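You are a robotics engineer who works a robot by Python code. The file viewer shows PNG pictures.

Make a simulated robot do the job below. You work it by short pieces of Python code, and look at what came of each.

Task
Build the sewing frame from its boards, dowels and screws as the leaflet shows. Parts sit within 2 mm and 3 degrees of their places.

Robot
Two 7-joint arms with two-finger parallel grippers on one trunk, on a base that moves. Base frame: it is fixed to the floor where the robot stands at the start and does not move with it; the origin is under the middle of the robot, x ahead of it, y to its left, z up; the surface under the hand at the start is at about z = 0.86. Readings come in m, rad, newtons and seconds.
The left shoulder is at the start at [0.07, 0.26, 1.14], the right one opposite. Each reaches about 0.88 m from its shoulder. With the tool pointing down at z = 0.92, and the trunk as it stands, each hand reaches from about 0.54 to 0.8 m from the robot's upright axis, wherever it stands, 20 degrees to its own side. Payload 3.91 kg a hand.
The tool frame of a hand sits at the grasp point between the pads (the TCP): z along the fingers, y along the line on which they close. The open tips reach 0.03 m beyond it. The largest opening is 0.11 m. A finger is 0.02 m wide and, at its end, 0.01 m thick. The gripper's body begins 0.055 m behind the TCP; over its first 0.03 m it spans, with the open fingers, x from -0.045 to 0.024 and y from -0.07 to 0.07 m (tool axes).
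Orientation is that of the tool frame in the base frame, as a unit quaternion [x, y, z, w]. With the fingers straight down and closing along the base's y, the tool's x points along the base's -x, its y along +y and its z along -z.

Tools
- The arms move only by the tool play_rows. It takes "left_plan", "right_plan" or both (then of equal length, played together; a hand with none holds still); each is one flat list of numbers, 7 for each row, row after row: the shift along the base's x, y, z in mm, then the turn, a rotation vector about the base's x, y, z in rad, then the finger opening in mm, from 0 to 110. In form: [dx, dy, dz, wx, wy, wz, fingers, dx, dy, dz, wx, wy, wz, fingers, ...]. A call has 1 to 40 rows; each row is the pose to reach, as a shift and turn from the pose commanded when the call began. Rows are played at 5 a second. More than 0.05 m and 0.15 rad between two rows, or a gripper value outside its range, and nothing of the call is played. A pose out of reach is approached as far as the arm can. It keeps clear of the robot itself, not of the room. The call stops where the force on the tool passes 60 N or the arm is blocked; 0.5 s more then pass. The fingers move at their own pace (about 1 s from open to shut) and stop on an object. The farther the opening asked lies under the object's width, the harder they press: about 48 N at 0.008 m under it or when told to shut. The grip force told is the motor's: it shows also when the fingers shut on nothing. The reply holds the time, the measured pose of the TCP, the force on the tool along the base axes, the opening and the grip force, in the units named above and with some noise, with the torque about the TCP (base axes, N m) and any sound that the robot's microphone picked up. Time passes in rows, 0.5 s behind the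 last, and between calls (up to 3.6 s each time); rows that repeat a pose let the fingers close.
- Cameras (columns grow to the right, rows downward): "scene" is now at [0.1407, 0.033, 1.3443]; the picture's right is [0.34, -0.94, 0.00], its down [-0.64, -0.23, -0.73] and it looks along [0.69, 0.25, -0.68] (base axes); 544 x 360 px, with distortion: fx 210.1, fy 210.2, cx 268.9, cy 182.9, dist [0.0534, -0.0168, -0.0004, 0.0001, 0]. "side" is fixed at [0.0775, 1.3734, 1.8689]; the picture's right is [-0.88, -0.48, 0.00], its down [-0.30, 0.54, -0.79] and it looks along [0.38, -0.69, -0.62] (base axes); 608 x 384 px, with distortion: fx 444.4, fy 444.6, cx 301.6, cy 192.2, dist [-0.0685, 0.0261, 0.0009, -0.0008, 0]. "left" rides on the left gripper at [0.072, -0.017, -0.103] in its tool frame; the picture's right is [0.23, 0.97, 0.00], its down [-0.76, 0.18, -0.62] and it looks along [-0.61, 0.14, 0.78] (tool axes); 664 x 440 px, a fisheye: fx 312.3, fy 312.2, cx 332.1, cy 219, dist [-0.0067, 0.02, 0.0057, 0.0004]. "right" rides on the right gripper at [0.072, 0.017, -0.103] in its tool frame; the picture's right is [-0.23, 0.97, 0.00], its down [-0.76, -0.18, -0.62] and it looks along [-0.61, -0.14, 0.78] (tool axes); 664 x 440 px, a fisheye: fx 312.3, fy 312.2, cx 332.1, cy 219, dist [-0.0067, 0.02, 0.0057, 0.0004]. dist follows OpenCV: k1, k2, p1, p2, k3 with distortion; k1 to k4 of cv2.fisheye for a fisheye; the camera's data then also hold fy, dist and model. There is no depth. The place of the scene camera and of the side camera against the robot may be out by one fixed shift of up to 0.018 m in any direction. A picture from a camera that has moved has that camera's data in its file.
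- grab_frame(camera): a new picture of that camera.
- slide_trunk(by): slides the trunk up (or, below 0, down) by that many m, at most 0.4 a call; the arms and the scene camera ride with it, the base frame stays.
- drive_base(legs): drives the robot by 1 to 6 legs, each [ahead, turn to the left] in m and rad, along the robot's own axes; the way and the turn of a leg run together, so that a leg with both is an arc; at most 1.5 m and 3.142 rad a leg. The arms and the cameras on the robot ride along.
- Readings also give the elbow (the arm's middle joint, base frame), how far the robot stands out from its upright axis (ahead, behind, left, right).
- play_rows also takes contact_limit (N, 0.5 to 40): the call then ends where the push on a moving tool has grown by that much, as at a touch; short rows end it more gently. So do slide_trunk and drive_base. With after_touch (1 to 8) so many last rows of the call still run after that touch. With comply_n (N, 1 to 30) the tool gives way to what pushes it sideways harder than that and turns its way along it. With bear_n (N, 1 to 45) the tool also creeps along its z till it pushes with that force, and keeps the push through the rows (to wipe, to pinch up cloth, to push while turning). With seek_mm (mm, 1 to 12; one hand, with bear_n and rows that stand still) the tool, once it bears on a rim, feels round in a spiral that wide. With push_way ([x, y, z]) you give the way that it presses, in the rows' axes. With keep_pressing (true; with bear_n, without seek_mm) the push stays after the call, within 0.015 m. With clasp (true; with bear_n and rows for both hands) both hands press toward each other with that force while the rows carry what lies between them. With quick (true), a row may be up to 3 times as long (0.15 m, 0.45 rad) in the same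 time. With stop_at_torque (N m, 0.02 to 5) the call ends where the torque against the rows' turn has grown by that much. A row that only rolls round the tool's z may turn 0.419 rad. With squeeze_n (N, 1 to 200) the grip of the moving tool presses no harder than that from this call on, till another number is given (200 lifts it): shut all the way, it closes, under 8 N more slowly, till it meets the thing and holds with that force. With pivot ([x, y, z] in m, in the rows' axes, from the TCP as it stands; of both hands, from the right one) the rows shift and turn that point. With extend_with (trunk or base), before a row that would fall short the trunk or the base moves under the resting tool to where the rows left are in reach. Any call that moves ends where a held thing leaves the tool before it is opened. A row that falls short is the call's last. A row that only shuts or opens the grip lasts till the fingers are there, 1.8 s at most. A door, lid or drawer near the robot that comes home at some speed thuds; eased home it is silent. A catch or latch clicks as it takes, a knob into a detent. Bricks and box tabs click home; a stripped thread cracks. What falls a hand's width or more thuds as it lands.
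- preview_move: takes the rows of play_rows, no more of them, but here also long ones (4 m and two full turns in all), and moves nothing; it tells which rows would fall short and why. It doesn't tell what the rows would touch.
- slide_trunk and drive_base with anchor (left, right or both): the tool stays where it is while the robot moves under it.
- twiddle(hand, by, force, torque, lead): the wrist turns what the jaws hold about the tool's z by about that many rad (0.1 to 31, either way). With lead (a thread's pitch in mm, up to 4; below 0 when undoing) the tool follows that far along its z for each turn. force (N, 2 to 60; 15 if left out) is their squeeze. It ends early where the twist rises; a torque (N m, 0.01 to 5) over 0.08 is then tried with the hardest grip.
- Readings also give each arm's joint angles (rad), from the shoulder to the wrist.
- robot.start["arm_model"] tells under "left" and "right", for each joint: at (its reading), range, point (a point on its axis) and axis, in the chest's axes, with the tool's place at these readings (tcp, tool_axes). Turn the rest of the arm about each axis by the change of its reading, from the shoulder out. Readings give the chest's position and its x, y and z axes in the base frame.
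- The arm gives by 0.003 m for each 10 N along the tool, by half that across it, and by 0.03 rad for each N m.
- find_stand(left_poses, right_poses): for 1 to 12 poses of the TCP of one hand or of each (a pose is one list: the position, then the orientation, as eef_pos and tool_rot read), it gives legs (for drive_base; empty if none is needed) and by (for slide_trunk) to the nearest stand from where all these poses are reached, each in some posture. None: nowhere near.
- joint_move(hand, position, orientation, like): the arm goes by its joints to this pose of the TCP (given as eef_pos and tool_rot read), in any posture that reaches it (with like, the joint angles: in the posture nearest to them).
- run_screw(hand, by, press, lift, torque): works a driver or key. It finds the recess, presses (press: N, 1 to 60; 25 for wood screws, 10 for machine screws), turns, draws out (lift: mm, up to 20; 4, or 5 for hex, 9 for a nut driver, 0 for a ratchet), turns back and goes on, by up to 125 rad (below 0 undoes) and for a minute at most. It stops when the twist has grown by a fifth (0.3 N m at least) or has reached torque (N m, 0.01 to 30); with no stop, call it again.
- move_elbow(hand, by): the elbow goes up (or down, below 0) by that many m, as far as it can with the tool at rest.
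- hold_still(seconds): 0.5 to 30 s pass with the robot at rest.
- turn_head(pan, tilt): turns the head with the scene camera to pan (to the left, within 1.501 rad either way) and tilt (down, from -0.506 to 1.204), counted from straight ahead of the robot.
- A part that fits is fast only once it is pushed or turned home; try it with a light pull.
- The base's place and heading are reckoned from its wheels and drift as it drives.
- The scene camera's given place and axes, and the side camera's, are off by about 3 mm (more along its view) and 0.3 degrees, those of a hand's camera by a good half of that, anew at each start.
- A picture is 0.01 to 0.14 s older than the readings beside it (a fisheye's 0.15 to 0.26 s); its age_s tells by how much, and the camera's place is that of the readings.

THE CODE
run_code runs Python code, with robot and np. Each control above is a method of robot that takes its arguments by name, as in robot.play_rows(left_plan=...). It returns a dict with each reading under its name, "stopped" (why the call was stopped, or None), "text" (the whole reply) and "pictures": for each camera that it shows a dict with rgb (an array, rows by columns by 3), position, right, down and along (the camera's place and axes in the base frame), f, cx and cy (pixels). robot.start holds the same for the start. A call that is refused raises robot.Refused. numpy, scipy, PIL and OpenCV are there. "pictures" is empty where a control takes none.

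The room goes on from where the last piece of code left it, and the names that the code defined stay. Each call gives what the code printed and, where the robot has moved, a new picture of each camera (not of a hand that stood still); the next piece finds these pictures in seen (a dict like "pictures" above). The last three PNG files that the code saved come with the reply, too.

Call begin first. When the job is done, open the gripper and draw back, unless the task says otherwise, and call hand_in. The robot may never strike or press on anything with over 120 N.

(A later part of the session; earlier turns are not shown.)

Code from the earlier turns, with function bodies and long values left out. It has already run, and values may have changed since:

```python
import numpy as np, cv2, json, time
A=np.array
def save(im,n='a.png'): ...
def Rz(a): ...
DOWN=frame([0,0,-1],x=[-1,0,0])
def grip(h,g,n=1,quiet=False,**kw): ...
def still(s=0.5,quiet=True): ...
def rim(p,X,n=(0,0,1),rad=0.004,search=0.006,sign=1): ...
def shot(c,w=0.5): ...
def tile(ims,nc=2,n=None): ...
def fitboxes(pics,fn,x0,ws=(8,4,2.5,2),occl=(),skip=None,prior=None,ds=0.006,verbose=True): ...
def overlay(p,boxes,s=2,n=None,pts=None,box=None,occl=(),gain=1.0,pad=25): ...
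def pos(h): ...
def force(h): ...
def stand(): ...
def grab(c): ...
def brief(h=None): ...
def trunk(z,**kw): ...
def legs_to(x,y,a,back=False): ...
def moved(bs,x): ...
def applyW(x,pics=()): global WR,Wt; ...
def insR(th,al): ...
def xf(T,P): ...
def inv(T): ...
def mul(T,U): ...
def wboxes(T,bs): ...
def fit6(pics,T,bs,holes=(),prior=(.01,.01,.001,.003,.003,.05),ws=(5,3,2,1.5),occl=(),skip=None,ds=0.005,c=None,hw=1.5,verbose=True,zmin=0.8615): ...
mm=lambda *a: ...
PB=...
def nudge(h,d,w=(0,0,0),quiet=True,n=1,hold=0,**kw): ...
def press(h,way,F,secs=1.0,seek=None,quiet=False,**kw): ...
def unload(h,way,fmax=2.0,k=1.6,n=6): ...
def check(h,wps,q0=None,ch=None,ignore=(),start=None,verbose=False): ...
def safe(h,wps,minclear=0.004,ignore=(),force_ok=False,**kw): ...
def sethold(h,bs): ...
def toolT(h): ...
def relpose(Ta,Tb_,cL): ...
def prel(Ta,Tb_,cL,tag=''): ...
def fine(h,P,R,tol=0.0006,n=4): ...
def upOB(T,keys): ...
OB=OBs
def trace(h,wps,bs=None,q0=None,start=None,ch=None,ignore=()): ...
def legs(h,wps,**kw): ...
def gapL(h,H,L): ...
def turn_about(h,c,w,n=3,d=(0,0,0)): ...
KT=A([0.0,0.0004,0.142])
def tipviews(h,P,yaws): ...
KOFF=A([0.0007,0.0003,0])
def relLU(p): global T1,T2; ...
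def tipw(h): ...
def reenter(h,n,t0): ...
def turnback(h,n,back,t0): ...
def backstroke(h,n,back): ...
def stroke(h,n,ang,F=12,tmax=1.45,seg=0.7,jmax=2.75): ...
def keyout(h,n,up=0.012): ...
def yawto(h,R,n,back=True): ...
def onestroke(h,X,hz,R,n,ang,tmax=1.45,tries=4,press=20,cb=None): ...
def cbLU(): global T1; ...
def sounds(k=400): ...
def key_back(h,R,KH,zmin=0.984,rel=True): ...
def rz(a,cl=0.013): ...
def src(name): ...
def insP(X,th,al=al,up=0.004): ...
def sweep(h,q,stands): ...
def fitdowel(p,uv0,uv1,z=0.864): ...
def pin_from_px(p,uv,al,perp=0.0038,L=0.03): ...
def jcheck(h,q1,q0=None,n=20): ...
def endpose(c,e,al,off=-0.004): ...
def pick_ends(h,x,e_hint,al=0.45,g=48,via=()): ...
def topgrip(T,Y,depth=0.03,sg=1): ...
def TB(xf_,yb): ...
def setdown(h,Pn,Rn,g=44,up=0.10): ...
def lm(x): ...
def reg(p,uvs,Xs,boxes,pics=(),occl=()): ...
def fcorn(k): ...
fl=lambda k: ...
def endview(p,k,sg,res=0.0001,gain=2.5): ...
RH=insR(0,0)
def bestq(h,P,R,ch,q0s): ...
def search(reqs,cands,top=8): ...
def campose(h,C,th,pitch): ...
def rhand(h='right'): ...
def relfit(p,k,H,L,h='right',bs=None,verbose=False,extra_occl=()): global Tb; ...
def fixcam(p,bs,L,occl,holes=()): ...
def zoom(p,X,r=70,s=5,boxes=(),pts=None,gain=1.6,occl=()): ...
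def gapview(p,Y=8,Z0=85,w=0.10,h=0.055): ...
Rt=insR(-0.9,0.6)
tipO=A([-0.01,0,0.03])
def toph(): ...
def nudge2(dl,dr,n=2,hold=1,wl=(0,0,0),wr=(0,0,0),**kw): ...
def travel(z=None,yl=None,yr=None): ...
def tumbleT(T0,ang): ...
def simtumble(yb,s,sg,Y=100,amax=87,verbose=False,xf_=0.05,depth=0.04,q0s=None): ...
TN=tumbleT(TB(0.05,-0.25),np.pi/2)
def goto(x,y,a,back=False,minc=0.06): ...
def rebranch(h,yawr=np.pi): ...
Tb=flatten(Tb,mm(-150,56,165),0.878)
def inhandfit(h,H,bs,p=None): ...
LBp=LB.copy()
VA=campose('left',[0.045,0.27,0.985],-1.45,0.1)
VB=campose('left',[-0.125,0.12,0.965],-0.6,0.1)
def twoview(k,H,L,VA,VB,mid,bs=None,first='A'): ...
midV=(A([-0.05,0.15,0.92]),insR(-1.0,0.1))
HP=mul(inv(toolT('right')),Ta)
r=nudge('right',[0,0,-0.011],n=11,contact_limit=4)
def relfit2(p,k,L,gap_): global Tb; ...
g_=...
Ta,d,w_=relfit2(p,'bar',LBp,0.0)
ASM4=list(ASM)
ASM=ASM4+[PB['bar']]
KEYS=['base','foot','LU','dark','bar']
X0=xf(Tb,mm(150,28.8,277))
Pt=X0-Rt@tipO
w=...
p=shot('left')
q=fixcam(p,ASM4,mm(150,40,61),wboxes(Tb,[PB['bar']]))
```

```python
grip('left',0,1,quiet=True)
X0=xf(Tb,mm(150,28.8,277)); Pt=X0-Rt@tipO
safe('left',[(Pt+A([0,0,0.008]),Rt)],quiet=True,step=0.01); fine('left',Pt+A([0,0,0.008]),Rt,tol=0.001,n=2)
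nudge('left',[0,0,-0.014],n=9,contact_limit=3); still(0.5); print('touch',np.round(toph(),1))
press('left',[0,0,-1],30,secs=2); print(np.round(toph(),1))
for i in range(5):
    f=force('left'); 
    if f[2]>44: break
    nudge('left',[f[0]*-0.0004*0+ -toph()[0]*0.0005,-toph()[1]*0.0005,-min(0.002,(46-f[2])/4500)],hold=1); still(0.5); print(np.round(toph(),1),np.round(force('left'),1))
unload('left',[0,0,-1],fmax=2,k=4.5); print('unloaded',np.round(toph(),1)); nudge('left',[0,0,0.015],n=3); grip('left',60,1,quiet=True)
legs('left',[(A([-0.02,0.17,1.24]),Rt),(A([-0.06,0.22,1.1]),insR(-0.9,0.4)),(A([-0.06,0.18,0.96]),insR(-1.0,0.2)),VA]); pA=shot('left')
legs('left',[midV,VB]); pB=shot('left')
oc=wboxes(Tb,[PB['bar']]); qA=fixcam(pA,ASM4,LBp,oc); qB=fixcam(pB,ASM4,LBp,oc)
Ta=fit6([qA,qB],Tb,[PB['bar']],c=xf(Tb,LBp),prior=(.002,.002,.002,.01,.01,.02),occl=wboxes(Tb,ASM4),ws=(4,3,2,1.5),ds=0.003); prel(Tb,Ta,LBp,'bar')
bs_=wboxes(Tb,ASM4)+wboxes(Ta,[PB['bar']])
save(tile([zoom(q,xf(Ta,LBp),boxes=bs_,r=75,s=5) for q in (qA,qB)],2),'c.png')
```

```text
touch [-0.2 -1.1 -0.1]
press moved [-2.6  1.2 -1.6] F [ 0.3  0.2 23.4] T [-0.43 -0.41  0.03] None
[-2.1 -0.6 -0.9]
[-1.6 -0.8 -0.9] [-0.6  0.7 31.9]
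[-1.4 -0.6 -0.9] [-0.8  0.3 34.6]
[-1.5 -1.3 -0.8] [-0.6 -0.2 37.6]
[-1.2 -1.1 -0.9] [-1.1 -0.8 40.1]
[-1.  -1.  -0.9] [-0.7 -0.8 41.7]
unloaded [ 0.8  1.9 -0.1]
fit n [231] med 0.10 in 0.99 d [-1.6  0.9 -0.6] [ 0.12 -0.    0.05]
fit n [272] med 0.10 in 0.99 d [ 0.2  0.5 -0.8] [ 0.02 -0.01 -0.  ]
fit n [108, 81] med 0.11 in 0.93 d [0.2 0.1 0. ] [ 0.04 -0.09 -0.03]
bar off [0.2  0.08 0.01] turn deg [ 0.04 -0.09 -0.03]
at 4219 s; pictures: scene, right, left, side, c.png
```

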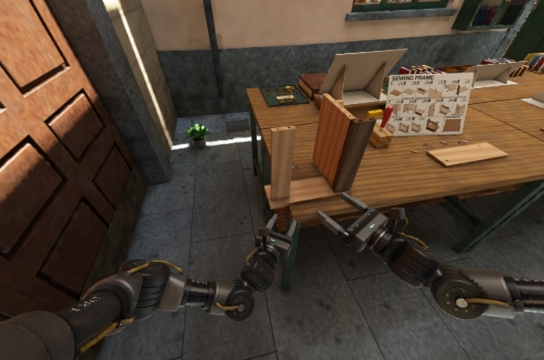

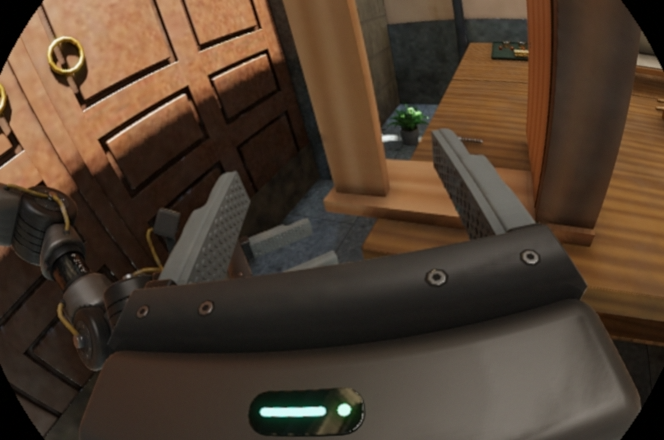

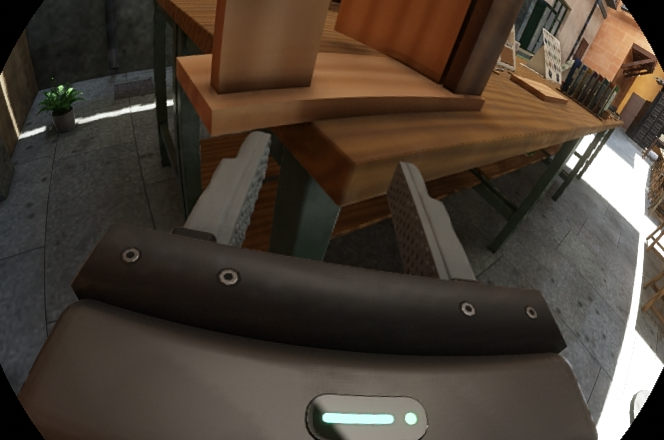

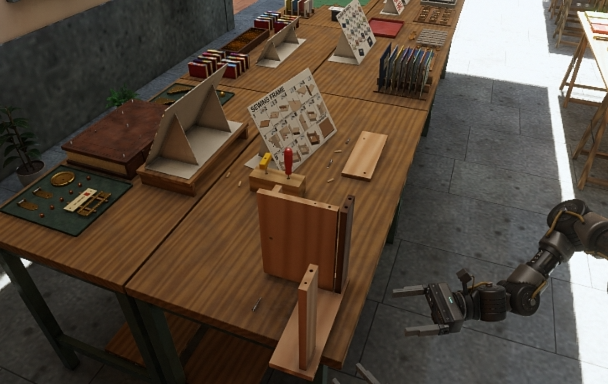

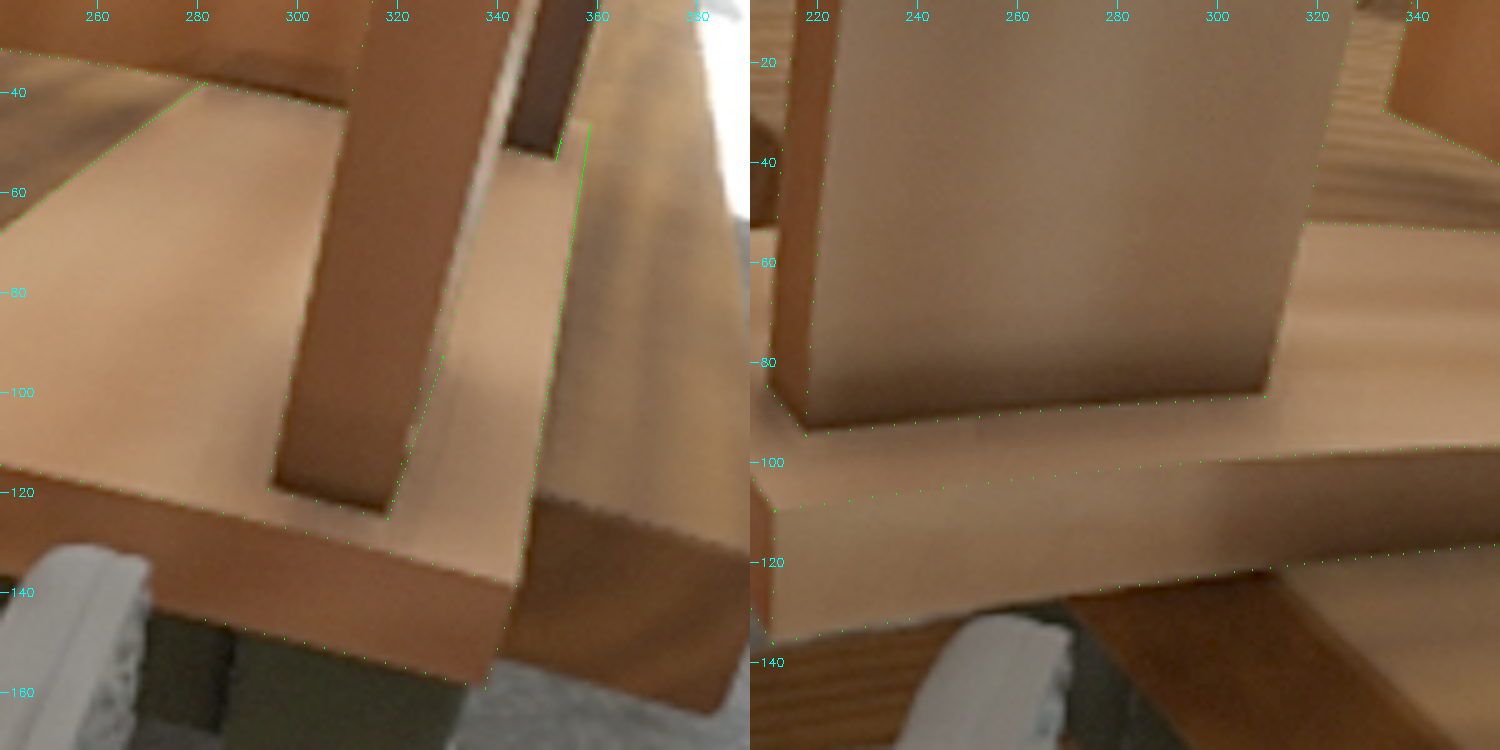

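```python
for k in ['aimkey','findhead','headz','drivescrew','screwon','onestroke','stroke','untwist','keyout','yawto','keymark','setkey','reseat','tipw','KOC']: src(k)
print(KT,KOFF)
```

```text
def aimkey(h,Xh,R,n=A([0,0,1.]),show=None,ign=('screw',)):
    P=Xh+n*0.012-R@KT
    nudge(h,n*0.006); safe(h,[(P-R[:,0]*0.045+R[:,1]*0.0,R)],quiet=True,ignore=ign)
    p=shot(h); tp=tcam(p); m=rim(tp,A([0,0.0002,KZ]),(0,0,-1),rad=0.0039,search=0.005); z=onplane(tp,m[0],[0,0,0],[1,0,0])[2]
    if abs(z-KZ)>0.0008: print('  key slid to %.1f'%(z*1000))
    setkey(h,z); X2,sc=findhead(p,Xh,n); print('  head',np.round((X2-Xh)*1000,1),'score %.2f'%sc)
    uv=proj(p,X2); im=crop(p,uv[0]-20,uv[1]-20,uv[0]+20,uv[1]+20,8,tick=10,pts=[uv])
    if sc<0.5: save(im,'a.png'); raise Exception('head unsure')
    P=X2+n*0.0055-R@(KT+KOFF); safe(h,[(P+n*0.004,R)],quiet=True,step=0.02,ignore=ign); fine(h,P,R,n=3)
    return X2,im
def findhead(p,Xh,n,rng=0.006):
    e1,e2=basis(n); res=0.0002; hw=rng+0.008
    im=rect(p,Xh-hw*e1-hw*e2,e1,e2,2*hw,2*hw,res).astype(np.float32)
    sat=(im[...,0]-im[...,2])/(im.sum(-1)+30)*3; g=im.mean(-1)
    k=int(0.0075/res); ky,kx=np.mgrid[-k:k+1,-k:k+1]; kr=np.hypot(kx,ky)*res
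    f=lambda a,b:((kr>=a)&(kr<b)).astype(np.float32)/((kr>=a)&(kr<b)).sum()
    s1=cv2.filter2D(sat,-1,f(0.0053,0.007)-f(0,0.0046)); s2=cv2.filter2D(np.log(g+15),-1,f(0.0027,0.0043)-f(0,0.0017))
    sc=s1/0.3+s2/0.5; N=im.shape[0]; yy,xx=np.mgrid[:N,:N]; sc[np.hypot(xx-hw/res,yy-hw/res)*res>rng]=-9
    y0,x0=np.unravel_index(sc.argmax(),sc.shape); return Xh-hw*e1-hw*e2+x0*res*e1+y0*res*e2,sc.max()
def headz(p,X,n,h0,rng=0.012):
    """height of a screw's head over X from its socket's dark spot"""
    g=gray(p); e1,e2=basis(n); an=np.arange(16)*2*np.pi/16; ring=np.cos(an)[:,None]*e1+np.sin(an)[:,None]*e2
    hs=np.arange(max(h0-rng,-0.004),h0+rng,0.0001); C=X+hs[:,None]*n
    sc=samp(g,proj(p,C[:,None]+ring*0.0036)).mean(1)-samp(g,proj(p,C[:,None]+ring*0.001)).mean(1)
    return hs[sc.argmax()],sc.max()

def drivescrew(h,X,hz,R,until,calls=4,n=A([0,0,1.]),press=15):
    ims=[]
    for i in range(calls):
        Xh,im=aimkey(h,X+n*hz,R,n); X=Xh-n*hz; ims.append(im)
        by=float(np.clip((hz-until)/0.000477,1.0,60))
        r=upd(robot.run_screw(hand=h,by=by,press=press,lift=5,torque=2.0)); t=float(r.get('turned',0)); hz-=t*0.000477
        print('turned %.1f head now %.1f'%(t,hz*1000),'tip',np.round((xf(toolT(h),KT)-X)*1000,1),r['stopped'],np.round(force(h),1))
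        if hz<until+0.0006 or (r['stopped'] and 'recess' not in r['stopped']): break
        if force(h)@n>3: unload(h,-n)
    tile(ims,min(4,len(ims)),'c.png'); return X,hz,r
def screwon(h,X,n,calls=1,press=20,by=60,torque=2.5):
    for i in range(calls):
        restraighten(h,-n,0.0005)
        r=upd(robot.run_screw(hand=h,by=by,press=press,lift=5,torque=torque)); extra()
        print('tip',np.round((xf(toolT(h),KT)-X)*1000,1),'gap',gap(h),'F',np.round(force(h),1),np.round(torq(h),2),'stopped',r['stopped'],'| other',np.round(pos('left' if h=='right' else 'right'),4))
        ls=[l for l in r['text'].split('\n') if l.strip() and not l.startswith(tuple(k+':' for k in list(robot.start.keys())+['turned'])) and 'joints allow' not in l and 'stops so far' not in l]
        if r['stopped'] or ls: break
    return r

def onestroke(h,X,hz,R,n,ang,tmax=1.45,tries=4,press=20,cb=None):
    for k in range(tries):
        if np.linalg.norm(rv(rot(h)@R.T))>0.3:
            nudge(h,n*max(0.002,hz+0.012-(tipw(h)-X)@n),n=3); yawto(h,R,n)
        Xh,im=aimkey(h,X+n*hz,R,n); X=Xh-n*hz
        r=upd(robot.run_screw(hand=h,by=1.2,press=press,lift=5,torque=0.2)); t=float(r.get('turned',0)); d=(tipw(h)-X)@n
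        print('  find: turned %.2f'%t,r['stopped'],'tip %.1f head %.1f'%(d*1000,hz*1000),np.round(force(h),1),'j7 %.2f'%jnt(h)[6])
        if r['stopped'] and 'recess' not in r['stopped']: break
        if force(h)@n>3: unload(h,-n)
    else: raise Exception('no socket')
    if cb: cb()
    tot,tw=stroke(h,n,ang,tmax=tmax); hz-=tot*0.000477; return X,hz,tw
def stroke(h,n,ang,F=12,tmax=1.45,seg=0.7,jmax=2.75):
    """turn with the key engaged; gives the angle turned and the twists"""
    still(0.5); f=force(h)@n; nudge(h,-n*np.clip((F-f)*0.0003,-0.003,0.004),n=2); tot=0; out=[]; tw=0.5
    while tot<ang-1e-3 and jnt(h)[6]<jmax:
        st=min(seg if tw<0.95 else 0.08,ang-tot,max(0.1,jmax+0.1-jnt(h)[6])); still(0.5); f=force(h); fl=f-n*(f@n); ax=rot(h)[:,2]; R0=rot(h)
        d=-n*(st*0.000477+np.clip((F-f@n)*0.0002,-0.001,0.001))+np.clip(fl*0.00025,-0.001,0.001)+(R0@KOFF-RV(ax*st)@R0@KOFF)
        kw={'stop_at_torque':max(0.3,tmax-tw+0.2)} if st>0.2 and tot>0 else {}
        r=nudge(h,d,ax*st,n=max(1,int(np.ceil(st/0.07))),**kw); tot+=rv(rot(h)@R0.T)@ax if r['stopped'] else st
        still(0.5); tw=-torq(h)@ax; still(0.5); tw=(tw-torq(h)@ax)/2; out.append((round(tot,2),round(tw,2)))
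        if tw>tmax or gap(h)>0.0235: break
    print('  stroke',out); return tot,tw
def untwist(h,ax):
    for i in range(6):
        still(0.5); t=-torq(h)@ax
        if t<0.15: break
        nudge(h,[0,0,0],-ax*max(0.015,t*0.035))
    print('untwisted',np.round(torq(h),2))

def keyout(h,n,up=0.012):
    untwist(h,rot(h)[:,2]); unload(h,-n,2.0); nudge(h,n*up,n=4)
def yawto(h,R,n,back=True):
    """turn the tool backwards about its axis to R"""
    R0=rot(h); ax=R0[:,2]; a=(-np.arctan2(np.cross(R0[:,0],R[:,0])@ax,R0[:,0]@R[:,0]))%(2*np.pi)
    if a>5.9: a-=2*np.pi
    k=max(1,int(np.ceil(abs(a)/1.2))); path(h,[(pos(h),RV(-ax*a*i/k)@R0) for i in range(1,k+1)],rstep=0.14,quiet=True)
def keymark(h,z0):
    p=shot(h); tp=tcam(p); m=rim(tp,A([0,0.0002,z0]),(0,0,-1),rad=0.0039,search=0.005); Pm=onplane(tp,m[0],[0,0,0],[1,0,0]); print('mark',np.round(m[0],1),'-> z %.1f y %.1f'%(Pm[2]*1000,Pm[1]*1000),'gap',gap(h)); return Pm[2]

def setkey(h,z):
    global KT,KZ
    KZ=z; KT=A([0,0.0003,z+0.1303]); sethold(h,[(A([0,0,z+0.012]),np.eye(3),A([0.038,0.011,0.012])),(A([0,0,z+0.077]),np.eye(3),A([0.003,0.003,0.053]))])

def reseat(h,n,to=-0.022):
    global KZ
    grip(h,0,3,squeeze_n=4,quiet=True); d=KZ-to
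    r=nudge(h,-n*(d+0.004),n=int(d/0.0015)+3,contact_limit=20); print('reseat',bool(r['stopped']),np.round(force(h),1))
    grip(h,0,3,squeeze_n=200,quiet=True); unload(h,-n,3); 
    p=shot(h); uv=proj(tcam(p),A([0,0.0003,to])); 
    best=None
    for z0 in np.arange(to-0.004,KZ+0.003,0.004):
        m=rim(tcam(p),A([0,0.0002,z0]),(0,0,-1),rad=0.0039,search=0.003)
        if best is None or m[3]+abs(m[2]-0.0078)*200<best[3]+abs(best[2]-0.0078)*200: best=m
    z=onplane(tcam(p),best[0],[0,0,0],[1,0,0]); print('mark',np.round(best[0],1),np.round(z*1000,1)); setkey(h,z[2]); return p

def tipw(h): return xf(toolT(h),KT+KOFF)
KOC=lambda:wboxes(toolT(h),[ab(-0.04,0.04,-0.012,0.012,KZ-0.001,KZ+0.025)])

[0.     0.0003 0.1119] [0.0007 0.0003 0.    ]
at 4219 s; pictures: none, as the robot has not moved
```

```python
for k in ['keylook','key_pick','key_back','keyfit','tipviews','restraighten','handturn','backstroke','turnback','extra','brief','upd','still','grab','cal']: src(k)
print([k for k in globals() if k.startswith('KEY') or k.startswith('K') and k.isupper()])
```

```text
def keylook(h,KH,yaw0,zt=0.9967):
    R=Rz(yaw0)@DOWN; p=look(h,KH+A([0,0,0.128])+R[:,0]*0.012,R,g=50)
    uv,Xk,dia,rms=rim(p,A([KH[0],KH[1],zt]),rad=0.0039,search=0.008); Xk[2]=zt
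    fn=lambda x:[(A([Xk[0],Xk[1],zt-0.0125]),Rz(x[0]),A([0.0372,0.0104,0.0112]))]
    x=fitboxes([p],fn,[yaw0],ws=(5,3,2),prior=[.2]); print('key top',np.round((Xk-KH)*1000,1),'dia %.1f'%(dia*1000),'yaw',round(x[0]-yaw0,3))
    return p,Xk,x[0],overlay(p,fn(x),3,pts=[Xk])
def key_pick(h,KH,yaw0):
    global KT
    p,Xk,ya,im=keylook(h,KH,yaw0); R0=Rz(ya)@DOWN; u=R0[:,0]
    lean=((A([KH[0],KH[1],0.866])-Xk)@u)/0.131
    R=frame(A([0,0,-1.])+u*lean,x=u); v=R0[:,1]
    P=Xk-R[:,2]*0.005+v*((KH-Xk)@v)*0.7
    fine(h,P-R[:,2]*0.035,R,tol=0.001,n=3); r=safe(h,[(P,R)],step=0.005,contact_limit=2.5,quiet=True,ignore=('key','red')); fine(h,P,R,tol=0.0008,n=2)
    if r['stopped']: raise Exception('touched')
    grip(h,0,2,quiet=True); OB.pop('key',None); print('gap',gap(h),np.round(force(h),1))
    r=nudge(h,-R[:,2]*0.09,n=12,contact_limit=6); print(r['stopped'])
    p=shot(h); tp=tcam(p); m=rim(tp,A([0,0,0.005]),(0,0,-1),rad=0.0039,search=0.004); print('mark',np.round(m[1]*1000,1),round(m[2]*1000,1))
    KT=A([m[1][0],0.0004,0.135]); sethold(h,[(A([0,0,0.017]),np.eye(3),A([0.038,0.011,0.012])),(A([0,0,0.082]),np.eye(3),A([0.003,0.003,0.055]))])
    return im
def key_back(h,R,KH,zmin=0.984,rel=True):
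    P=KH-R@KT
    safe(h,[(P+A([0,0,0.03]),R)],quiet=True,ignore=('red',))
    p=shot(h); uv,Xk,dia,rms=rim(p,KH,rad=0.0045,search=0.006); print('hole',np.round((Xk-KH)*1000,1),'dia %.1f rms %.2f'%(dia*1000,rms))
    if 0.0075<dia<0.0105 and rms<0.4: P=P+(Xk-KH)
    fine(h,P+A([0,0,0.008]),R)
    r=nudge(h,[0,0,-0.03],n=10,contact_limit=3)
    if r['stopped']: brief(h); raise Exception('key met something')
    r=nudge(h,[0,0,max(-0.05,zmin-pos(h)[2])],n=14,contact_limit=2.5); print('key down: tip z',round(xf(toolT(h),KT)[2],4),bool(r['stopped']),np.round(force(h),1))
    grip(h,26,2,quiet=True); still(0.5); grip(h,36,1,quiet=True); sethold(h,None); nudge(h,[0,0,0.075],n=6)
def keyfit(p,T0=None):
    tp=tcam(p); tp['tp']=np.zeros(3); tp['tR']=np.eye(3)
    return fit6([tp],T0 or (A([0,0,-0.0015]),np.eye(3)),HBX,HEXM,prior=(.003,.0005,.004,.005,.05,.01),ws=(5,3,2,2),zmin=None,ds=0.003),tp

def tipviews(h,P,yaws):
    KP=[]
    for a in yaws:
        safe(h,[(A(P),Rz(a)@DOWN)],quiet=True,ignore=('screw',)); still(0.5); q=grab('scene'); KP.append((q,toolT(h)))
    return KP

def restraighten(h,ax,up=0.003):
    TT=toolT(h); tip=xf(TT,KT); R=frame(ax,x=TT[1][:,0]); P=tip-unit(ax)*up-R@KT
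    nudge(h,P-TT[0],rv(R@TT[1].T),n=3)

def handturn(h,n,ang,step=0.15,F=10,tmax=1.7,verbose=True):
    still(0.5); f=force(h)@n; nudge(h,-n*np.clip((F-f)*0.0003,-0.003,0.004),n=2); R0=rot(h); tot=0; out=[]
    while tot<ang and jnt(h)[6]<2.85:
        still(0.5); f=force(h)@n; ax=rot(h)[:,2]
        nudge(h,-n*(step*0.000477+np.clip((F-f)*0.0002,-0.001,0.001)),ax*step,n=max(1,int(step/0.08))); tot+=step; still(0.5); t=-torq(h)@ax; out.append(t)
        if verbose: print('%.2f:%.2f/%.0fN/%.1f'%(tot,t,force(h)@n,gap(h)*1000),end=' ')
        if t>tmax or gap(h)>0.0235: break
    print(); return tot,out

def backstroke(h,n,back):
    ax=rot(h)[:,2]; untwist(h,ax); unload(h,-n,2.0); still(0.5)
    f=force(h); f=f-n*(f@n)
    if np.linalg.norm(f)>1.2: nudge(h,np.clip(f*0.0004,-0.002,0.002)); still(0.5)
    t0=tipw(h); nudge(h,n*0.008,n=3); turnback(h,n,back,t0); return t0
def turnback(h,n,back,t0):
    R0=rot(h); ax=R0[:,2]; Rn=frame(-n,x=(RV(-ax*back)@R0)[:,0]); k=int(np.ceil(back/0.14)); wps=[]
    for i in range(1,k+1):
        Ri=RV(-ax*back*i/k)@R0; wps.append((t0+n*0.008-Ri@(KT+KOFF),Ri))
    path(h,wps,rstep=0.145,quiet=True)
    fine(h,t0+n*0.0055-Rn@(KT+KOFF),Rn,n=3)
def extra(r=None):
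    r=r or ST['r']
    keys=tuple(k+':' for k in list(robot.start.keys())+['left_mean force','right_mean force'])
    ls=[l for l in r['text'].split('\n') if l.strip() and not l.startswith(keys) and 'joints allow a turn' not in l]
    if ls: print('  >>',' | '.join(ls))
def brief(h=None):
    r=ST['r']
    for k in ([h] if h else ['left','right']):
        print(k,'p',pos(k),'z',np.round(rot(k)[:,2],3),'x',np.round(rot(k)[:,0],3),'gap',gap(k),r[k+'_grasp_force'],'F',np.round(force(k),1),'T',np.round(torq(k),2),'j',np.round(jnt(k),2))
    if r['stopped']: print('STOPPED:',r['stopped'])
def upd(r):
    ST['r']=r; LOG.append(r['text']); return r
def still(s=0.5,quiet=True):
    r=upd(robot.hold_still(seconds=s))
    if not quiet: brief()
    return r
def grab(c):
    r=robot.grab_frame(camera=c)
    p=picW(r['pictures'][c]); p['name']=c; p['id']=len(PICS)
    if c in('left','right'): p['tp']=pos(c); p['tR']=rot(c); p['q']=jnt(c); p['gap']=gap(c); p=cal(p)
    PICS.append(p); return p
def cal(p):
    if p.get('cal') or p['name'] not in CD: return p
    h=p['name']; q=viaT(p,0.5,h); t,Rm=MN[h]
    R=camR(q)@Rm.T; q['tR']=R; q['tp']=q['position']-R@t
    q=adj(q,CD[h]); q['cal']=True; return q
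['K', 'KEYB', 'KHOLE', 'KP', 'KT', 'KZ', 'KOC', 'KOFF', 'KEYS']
at 4219 s; pictures: none, as the robot has not moved
```

```python
brief()
for n in ['topgrip','tumbleT','simtumble','TB','safe','legs','check','travel','goto','trunk','reg']:
    try: src(n)
    except Exception as e: print(n,e)
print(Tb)
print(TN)
```

```text
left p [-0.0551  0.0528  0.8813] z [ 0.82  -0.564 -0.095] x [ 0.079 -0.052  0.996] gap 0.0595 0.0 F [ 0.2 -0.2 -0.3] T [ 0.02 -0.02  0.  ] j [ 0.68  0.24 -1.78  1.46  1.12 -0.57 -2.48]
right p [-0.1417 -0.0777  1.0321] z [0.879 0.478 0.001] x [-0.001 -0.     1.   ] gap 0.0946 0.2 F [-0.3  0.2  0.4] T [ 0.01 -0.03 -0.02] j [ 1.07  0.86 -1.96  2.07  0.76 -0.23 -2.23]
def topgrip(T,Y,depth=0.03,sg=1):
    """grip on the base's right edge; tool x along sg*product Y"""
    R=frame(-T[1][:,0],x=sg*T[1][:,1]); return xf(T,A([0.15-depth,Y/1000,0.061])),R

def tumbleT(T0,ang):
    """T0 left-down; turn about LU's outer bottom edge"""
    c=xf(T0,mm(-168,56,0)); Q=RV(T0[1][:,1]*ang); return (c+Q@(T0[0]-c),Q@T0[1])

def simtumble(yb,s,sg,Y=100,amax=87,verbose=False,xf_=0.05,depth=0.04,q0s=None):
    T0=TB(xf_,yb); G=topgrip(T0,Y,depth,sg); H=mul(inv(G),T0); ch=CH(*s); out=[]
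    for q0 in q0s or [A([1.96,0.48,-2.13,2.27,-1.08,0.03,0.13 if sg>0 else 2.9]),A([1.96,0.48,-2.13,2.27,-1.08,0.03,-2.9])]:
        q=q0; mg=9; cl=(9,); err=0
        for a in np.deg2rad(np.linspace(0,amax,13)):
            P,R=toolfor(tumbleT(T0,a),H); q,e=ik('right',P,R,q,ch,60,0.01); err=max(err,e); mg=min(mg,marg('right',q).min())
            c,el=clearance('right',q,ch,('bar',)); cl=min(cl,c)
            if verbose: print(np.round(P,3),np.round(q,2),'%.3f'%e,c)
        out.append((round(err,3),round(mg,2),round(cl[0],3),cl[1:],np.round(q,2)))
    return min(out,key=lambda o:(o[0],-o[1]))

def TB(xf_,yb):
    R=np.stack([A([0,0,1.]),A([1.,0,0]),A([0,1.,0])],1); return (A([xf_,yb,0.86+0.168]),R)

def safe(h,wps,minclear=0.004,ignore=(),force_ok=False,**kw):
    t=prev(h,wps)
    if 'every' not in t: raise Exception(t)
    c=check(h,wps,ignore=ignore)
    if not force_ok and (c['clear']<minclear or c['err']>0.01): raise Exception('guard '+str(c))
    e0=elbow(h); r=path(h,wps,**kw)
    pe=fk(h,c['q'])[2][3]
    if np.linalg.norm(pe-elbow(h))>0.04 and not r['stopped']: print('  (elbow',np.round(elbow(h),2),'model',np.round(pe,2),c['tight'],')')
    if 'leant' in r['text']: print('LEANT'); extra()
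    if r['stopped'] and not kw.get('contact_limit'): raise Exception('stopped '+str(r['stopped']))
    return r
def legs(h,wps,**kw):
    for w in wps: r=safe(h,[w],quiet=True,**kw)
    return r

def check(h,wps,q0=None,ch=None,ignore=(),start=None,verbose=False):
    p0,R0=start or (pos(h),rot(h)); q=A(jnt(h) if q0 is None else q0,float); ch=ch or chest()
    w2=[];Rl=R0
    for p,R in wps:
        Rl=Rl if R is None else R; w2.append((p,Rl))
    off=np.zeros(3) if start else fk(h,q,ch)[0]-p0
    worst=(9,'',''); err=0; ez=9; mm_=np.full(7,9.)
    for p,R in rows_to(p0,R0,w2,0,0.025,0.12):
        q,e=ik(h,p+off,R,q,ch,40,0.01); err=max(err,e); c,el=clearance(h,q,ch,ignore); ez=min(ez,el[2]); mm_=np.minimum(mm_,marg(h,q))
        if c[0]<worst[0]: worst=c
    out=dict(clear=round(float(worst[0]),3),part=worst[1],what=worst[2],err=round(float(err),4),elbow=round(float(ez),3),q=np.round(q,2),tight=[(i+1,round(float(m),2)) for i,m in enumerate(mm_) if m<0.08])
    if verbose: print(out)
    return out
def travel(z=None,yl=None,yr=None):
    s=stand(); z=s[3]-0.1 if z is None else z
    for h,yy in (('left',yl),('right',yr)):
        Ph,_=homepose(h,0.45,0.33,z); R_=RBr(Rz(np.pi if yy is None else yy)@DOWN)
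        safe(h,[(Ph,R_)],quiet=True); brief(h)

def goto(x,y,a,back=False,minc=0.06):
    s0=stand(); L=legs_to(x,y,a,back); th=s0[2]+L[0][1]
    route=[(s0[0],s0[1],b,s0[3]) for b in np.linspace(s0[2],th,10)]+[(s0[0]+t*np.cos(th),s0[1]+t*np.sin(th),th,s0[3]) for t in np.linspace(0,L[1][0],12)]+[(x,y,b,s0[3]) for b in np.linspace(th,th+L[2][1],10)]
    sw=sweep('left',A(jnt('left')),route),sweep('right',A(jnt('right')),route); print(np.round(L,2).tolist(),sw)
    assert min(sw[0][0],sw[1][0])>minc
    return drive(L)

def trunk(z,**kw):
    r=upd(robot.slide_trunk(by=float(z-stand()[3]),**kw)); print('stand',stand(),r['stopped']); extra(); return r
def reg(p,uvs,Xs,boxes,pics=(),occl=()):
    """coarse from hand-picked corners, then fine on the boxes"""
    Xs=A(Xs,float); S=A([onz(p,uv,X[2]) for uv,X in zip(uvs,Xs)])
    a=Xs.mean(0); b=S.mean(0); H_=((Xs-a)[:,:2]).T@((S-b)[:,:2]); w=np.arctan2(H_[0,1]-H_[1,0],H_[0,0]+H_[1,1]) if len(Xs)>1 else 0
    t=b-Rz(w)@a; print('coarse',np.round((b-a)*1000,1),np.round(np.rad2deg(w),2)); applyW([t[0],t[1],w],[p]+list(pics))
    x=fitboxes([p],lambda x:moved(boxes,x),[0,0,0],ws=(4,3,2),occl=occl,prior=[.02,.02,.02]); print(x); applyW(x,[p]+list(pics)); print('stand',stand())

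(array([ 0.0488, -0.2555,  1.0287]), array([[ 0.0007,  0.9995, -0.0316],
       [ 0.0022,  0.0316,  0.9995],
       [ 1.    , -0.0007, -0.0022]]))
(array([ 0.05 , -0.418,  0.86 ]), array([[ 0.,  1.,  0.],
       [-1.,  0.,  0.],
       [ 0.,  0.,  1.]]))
at 4219 s; pictures: none, as the robot has not moved
```

```python
for n in ['insR','homepose','legs_to','look','upOB','path']:
    src(n)
print(stand(), list(OB.keys()) if isinstance(OB,dict) else OB)
w=[(A([-0.08,0.17,0.96]),insR(-0.8,0.2)),(A([-0.08,0.3,1.05]),insR(-0.9,0.8)),(A([-0.08,0.3,1.1]),Rz(-0.9-np.pi)@DOWN)]
print(check('left',w))
w2=[(A([-0.18,-0.1,1.08]),insR(0.7,0.9)),(A([-0.18,-0.1,1.12]),Rz(np.pi+0.4)@DOWN)]
print(check('right',w2))
```

```text
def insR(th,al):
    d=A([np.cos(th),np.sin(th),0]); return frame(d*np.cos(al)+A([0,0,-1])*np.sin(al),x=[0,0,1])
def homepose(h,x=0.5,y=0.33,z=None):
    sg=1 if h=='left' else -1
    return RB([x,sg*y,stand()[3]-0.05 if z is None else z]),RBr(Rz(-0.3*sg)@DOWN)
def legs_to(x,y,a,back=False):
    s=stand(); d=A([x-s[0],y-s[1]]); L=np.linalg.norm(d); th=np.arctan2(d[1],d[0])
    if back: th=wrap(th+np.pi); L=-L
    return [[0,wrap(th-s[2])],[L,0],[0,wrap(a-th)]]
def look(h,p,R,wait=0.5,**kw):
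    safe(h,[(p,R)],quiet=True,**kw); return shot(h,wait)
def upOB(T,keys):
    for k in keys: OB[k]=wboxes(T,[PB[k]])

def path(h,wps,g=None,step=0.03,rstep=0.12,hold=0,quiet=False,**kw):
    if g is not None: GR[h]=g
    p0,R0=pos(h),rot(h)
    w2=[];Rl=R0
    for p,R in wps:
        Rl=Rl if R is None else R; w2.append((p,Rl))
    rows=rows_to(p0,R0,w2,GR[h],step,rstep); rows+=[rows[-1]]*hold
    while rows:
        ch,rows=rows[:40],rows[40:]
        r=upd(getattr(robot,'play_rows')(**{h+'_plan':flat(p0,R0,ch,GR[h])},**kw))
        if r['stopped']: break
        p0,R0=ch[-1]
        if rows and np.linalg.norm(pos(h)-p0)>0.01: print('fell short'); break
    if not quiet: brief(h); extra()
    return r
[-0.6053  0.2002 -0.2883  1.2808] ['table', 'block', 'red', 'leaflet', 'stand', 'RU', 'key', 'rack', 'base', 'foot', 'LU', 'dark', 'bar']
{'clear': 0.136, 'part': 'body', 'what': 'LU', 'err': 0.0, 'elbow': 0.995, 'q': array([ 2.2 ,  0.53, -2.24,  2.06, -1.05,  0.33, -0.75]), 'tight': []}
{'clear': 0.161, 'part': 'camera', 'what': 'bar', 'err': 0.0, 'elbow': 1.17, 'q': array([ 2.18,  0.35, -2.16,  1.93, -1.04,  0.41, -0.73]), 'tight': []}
at 4219 s; pictures: none, as the robot has not moved
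```

```python
safe('left',w); safe('right',w2)
travel(); trunk(1.41)
print(legs_to(-0.42,-0.2,0))
```

```text
left p [-0.0789  0.2994  1.1008] z [-0.003  0.004 -1.   ] x [ 0.621 -0.784 -0.004] gap 0.0595 0.1 F [-0.1 -0.4 -0.2] T [-0.02  0.    0.03] j [ 2.16  0.55 -2.17  2.05 -1.12  0.32 -0.76]
right p [-0.179  -0.1024  1.1198] z [-0.     0.002 -1.   ] x [0.92  0.392 0.   ] gap 0.0946 0.1 F [0.1 0.5 0. ] T [0.01 0.04 0.01] j [ 2.18  0.35 -2.15  1.93 -1.05  0.41 -0.74]
left p [-0.0815  0.3897  1.1809] z [-0.001 -0.008 -1.   ] x [ 0.96  -0.28   0.001] gap 0.0595 0.0 F [0.5 0.8 0.1] T [-0.03 -0.02  0.  ] j [ 2.4   0.77 -2.2   2.09 -1.28  0.49 -0.36]
right p [-0.2674 -0.2419  1.1814] z [-0.003  0.005 -1.   ] x [ 0.957 -0.29  -0.004] gap 0.0946 0.0 F [ 0.2 -0.2  0.3] T [ 0.01 -0.03  0.  ] j [ 2.43  0.75 -2.24  2.08 -1.25  0.5  -0.36]
stand [-0.6047  0.1998 -0.2883  1.4102] None
[[0, np.float64(-0.8498738237789336)], [np.float64(0.44041837673208056), 0], [0, np.float64(1.1381454632847028)]]
at 4232 s; pictures: scene, right, left, side
```

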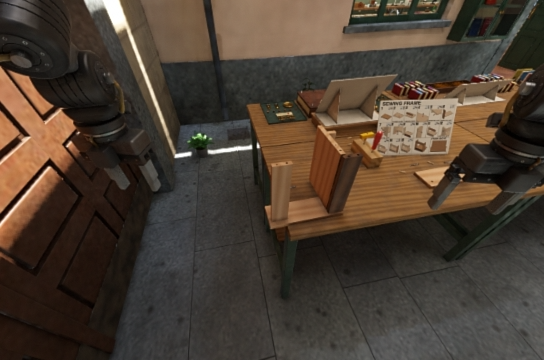

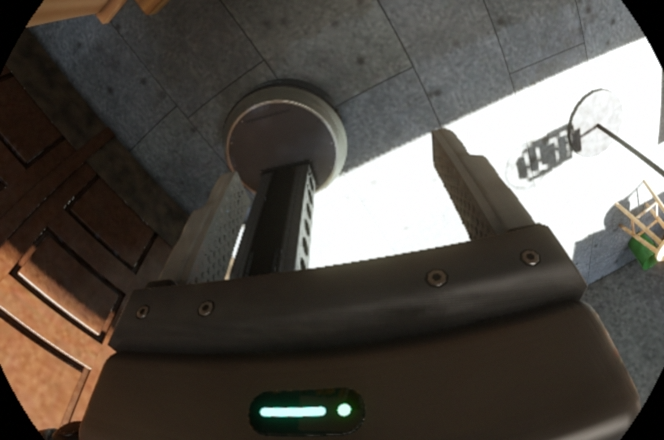

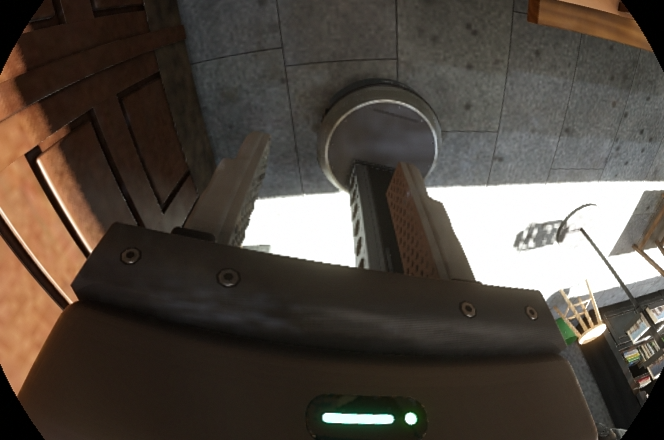

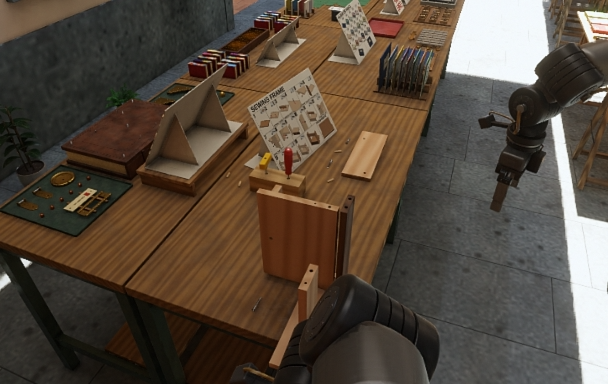

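```python
goto(-0.36,-0.2,0)
print(stand())
for n in ['overlay','relocT','fitboxes','applyW','shot','grab','zoom','save','tile']:
    src(n)
```

```text
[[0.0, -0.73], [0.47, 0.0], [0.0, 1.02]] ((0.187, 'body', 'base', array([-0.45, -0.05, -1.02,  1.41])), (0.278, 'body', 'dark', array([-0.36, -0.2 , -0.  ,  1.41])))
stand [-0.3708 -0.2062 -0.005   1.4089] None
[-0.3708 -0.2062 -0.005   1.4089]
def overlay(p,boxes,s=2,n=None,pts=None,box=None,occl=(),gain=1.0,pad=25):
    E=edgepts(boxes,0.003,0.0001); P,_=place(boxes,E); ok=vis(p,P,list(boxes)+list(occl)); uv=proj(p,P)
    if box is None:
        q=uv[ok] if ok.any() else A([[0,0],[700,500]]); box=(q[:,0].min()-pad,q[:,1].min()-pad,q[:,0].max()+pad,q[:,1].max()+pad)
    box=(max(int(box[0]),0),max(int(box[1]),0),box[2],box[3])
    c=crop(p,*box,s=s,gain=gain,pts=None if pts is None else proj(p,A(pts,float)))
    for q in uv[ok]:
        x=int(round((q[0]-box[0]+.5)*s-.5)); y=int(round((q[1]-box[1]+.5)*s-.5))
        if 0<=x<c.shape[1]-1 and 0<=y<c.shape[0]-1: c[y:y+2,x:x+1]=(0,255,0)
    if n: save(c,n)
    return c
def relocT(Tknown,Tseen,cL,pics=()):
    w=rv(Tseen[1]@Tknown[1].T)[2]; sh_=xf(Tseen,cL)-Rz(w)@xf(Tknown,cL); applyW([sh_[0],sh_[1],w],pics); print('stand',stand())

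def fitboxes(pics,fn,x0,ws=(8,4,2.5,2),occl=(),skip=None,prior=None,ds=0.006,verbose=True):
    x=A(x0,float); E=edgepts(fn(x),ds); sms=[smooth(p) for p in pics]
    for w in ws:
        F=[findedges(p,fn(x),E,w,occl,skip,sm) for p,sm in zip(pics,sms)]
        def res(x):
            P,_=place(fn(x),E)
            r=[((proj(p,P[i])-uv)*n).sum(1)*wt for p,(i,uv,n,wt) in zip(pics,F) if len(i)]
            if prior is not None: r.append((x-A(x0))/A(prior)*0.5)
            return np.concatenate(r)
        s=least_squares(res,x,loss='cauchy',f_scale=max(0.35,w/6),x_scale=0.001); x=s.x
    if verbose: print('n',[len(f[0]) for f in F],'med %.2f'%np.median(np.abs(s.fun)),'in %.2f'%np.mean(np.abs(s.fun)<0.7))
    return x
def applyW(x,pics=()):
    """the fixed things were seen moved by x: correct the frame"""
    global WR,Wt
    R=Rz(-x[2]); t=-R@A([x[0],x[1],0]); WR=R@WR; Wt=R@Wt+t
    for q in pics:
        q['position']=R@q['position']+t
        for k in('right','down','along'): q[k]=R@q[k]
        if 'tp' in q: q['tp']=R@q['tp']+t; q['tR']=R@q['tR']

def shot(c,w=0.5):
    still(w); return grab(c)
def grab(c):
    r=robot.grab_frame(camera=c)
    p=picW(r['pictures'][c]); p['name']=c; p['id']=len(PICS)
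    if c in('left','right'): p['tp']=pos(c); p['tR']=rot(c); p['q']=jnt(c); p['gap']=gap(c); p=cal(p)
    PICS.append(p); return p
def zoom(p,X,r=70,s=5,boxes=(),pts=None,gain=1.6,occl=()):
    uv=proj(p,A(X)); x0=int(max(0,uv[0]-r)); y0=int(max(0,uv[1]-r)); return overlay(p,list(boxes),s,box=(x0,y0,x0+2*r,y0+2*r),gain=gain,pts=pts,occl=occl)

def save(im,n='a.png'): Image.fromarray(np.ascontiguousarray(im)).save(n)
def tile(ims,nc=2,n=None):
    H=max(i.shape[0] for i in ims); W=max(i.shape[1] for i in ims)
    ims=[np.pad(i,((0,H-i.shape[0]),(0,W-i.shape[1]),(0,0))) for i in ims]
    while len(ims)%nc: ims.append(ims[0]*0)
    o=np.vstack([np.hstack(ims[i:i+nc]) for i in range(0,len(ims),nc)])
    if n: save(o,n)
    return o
at 4240 s; pictures: scene, right, left, side
```

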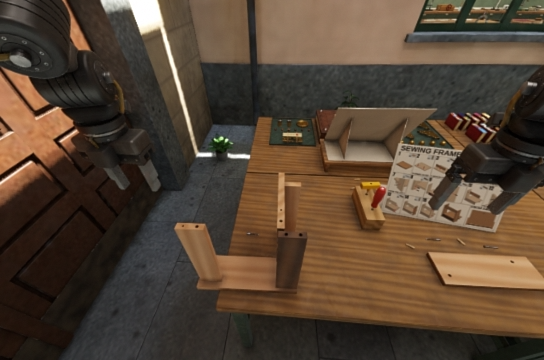

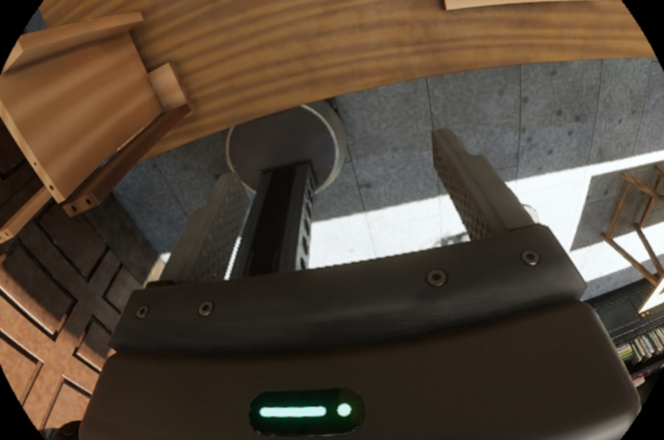

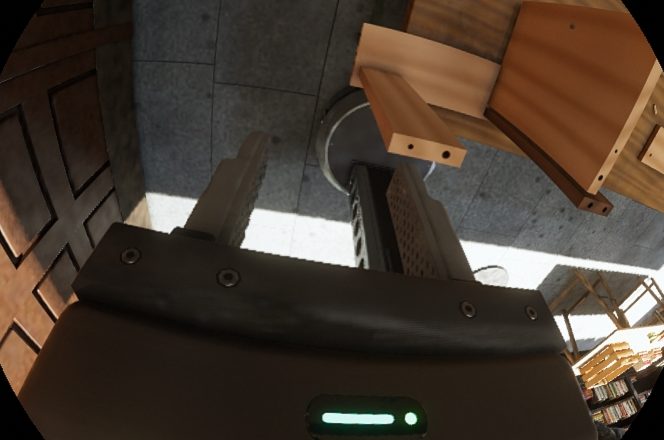

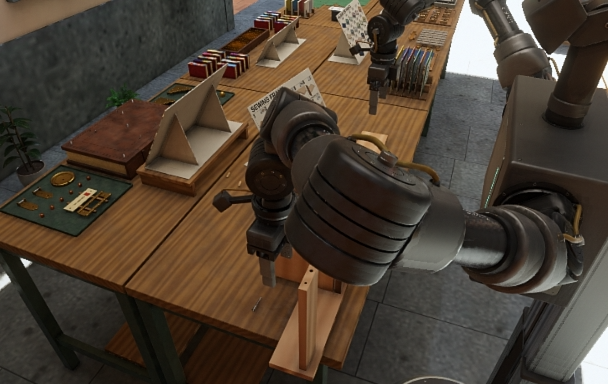

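```python
pl=shot('left'); pr=grab('right'); ps=grab('scene')
BX=wboxes(Tb,ASM)
tile([overlay(pl,BX,2),overlay(pr,BX,2)],2,'a.png')
save(overlay(ps,BX+OB['RU']+OB['block'],3),'b.png')
```

```text
at 4240 s; pictures: scene, side, a.png, b.png
```

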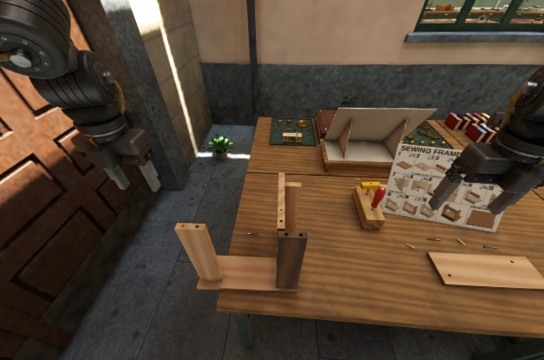

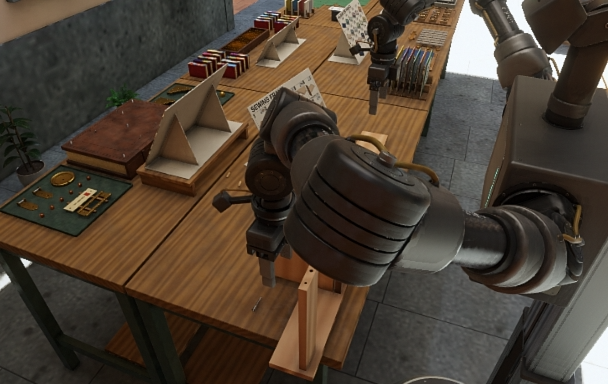

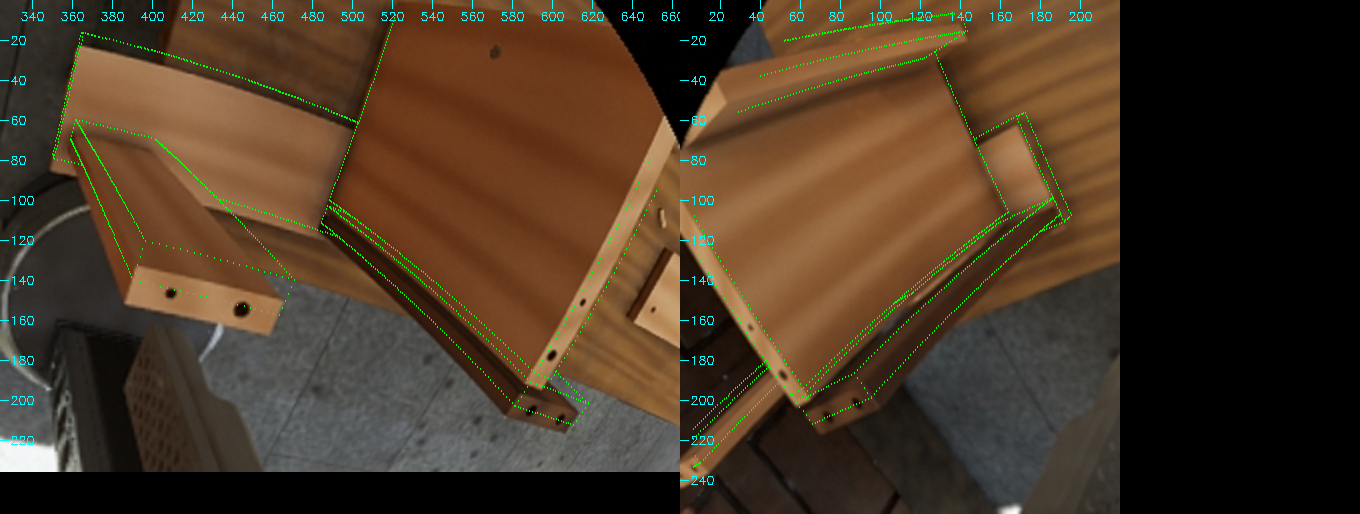

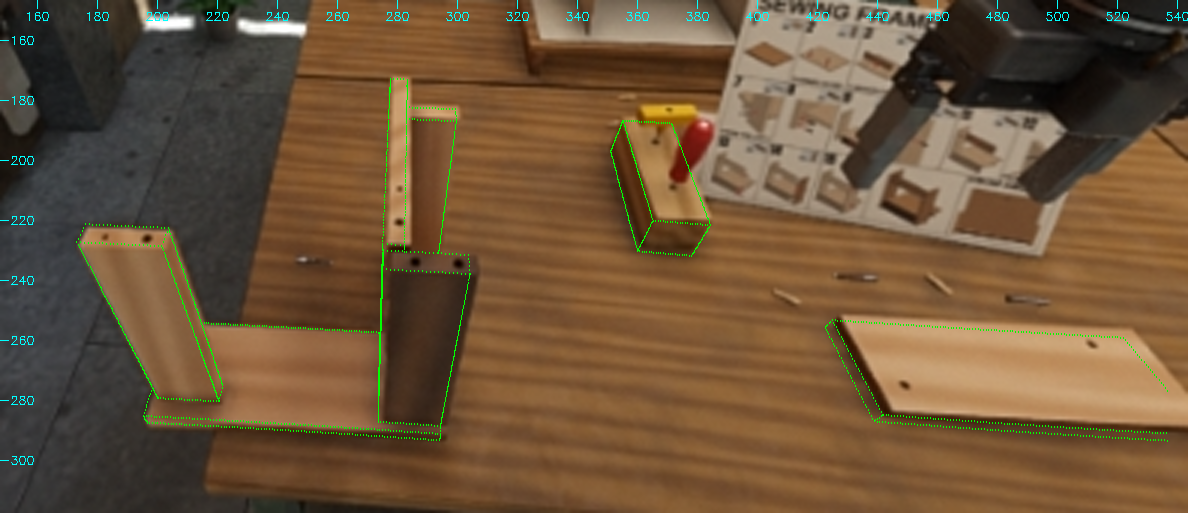

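```python
Xs=[xf(Tb,mm(150,37.8,320)),xf(Tb,mm(150,37.8,250)),xf(Tb,mm(150,19.8,250)),xf(Tb,mm(150,19.8,320)),xf(Tb,mm(150,8,0)),xf(Tb,mm(-150,112,330))]
uvs=[(391,132),(465,148),(459,167),(385,151),(607,217),(363,23)]
reg(pl,uvs,Xs,BX,[pr,ps])
x=fitboxes([pl,pr],lambda x:moved(BX,x),[0,0,0],ws=(3,2),prior=[.02,.02,.02]); print(x); applyW(x,[pl,pr,ps])
tile([overlay(pl,BX,2),overlay(pr,BX,2)],2,'a.png')
save(overlay(ps,BX+OB['RU']+OB['block'],3),'b.png'); print(stand())
```

```text
coarse [-10.6   0.3   0. ] 0.6
n [606] med 0.15 in 0.85
[-0.0004  0.0001 -0.001 ]
stand [-0.3611 -0.2026 -0.0153  1.4106]
n [607, 555] med 0.29 in 0.82
[0.0001 0.0007 0.0001]
[-0.3612 -0.2032 -0.0154  1.4106]
at 4240 s; pictures: a.png, b.png
```

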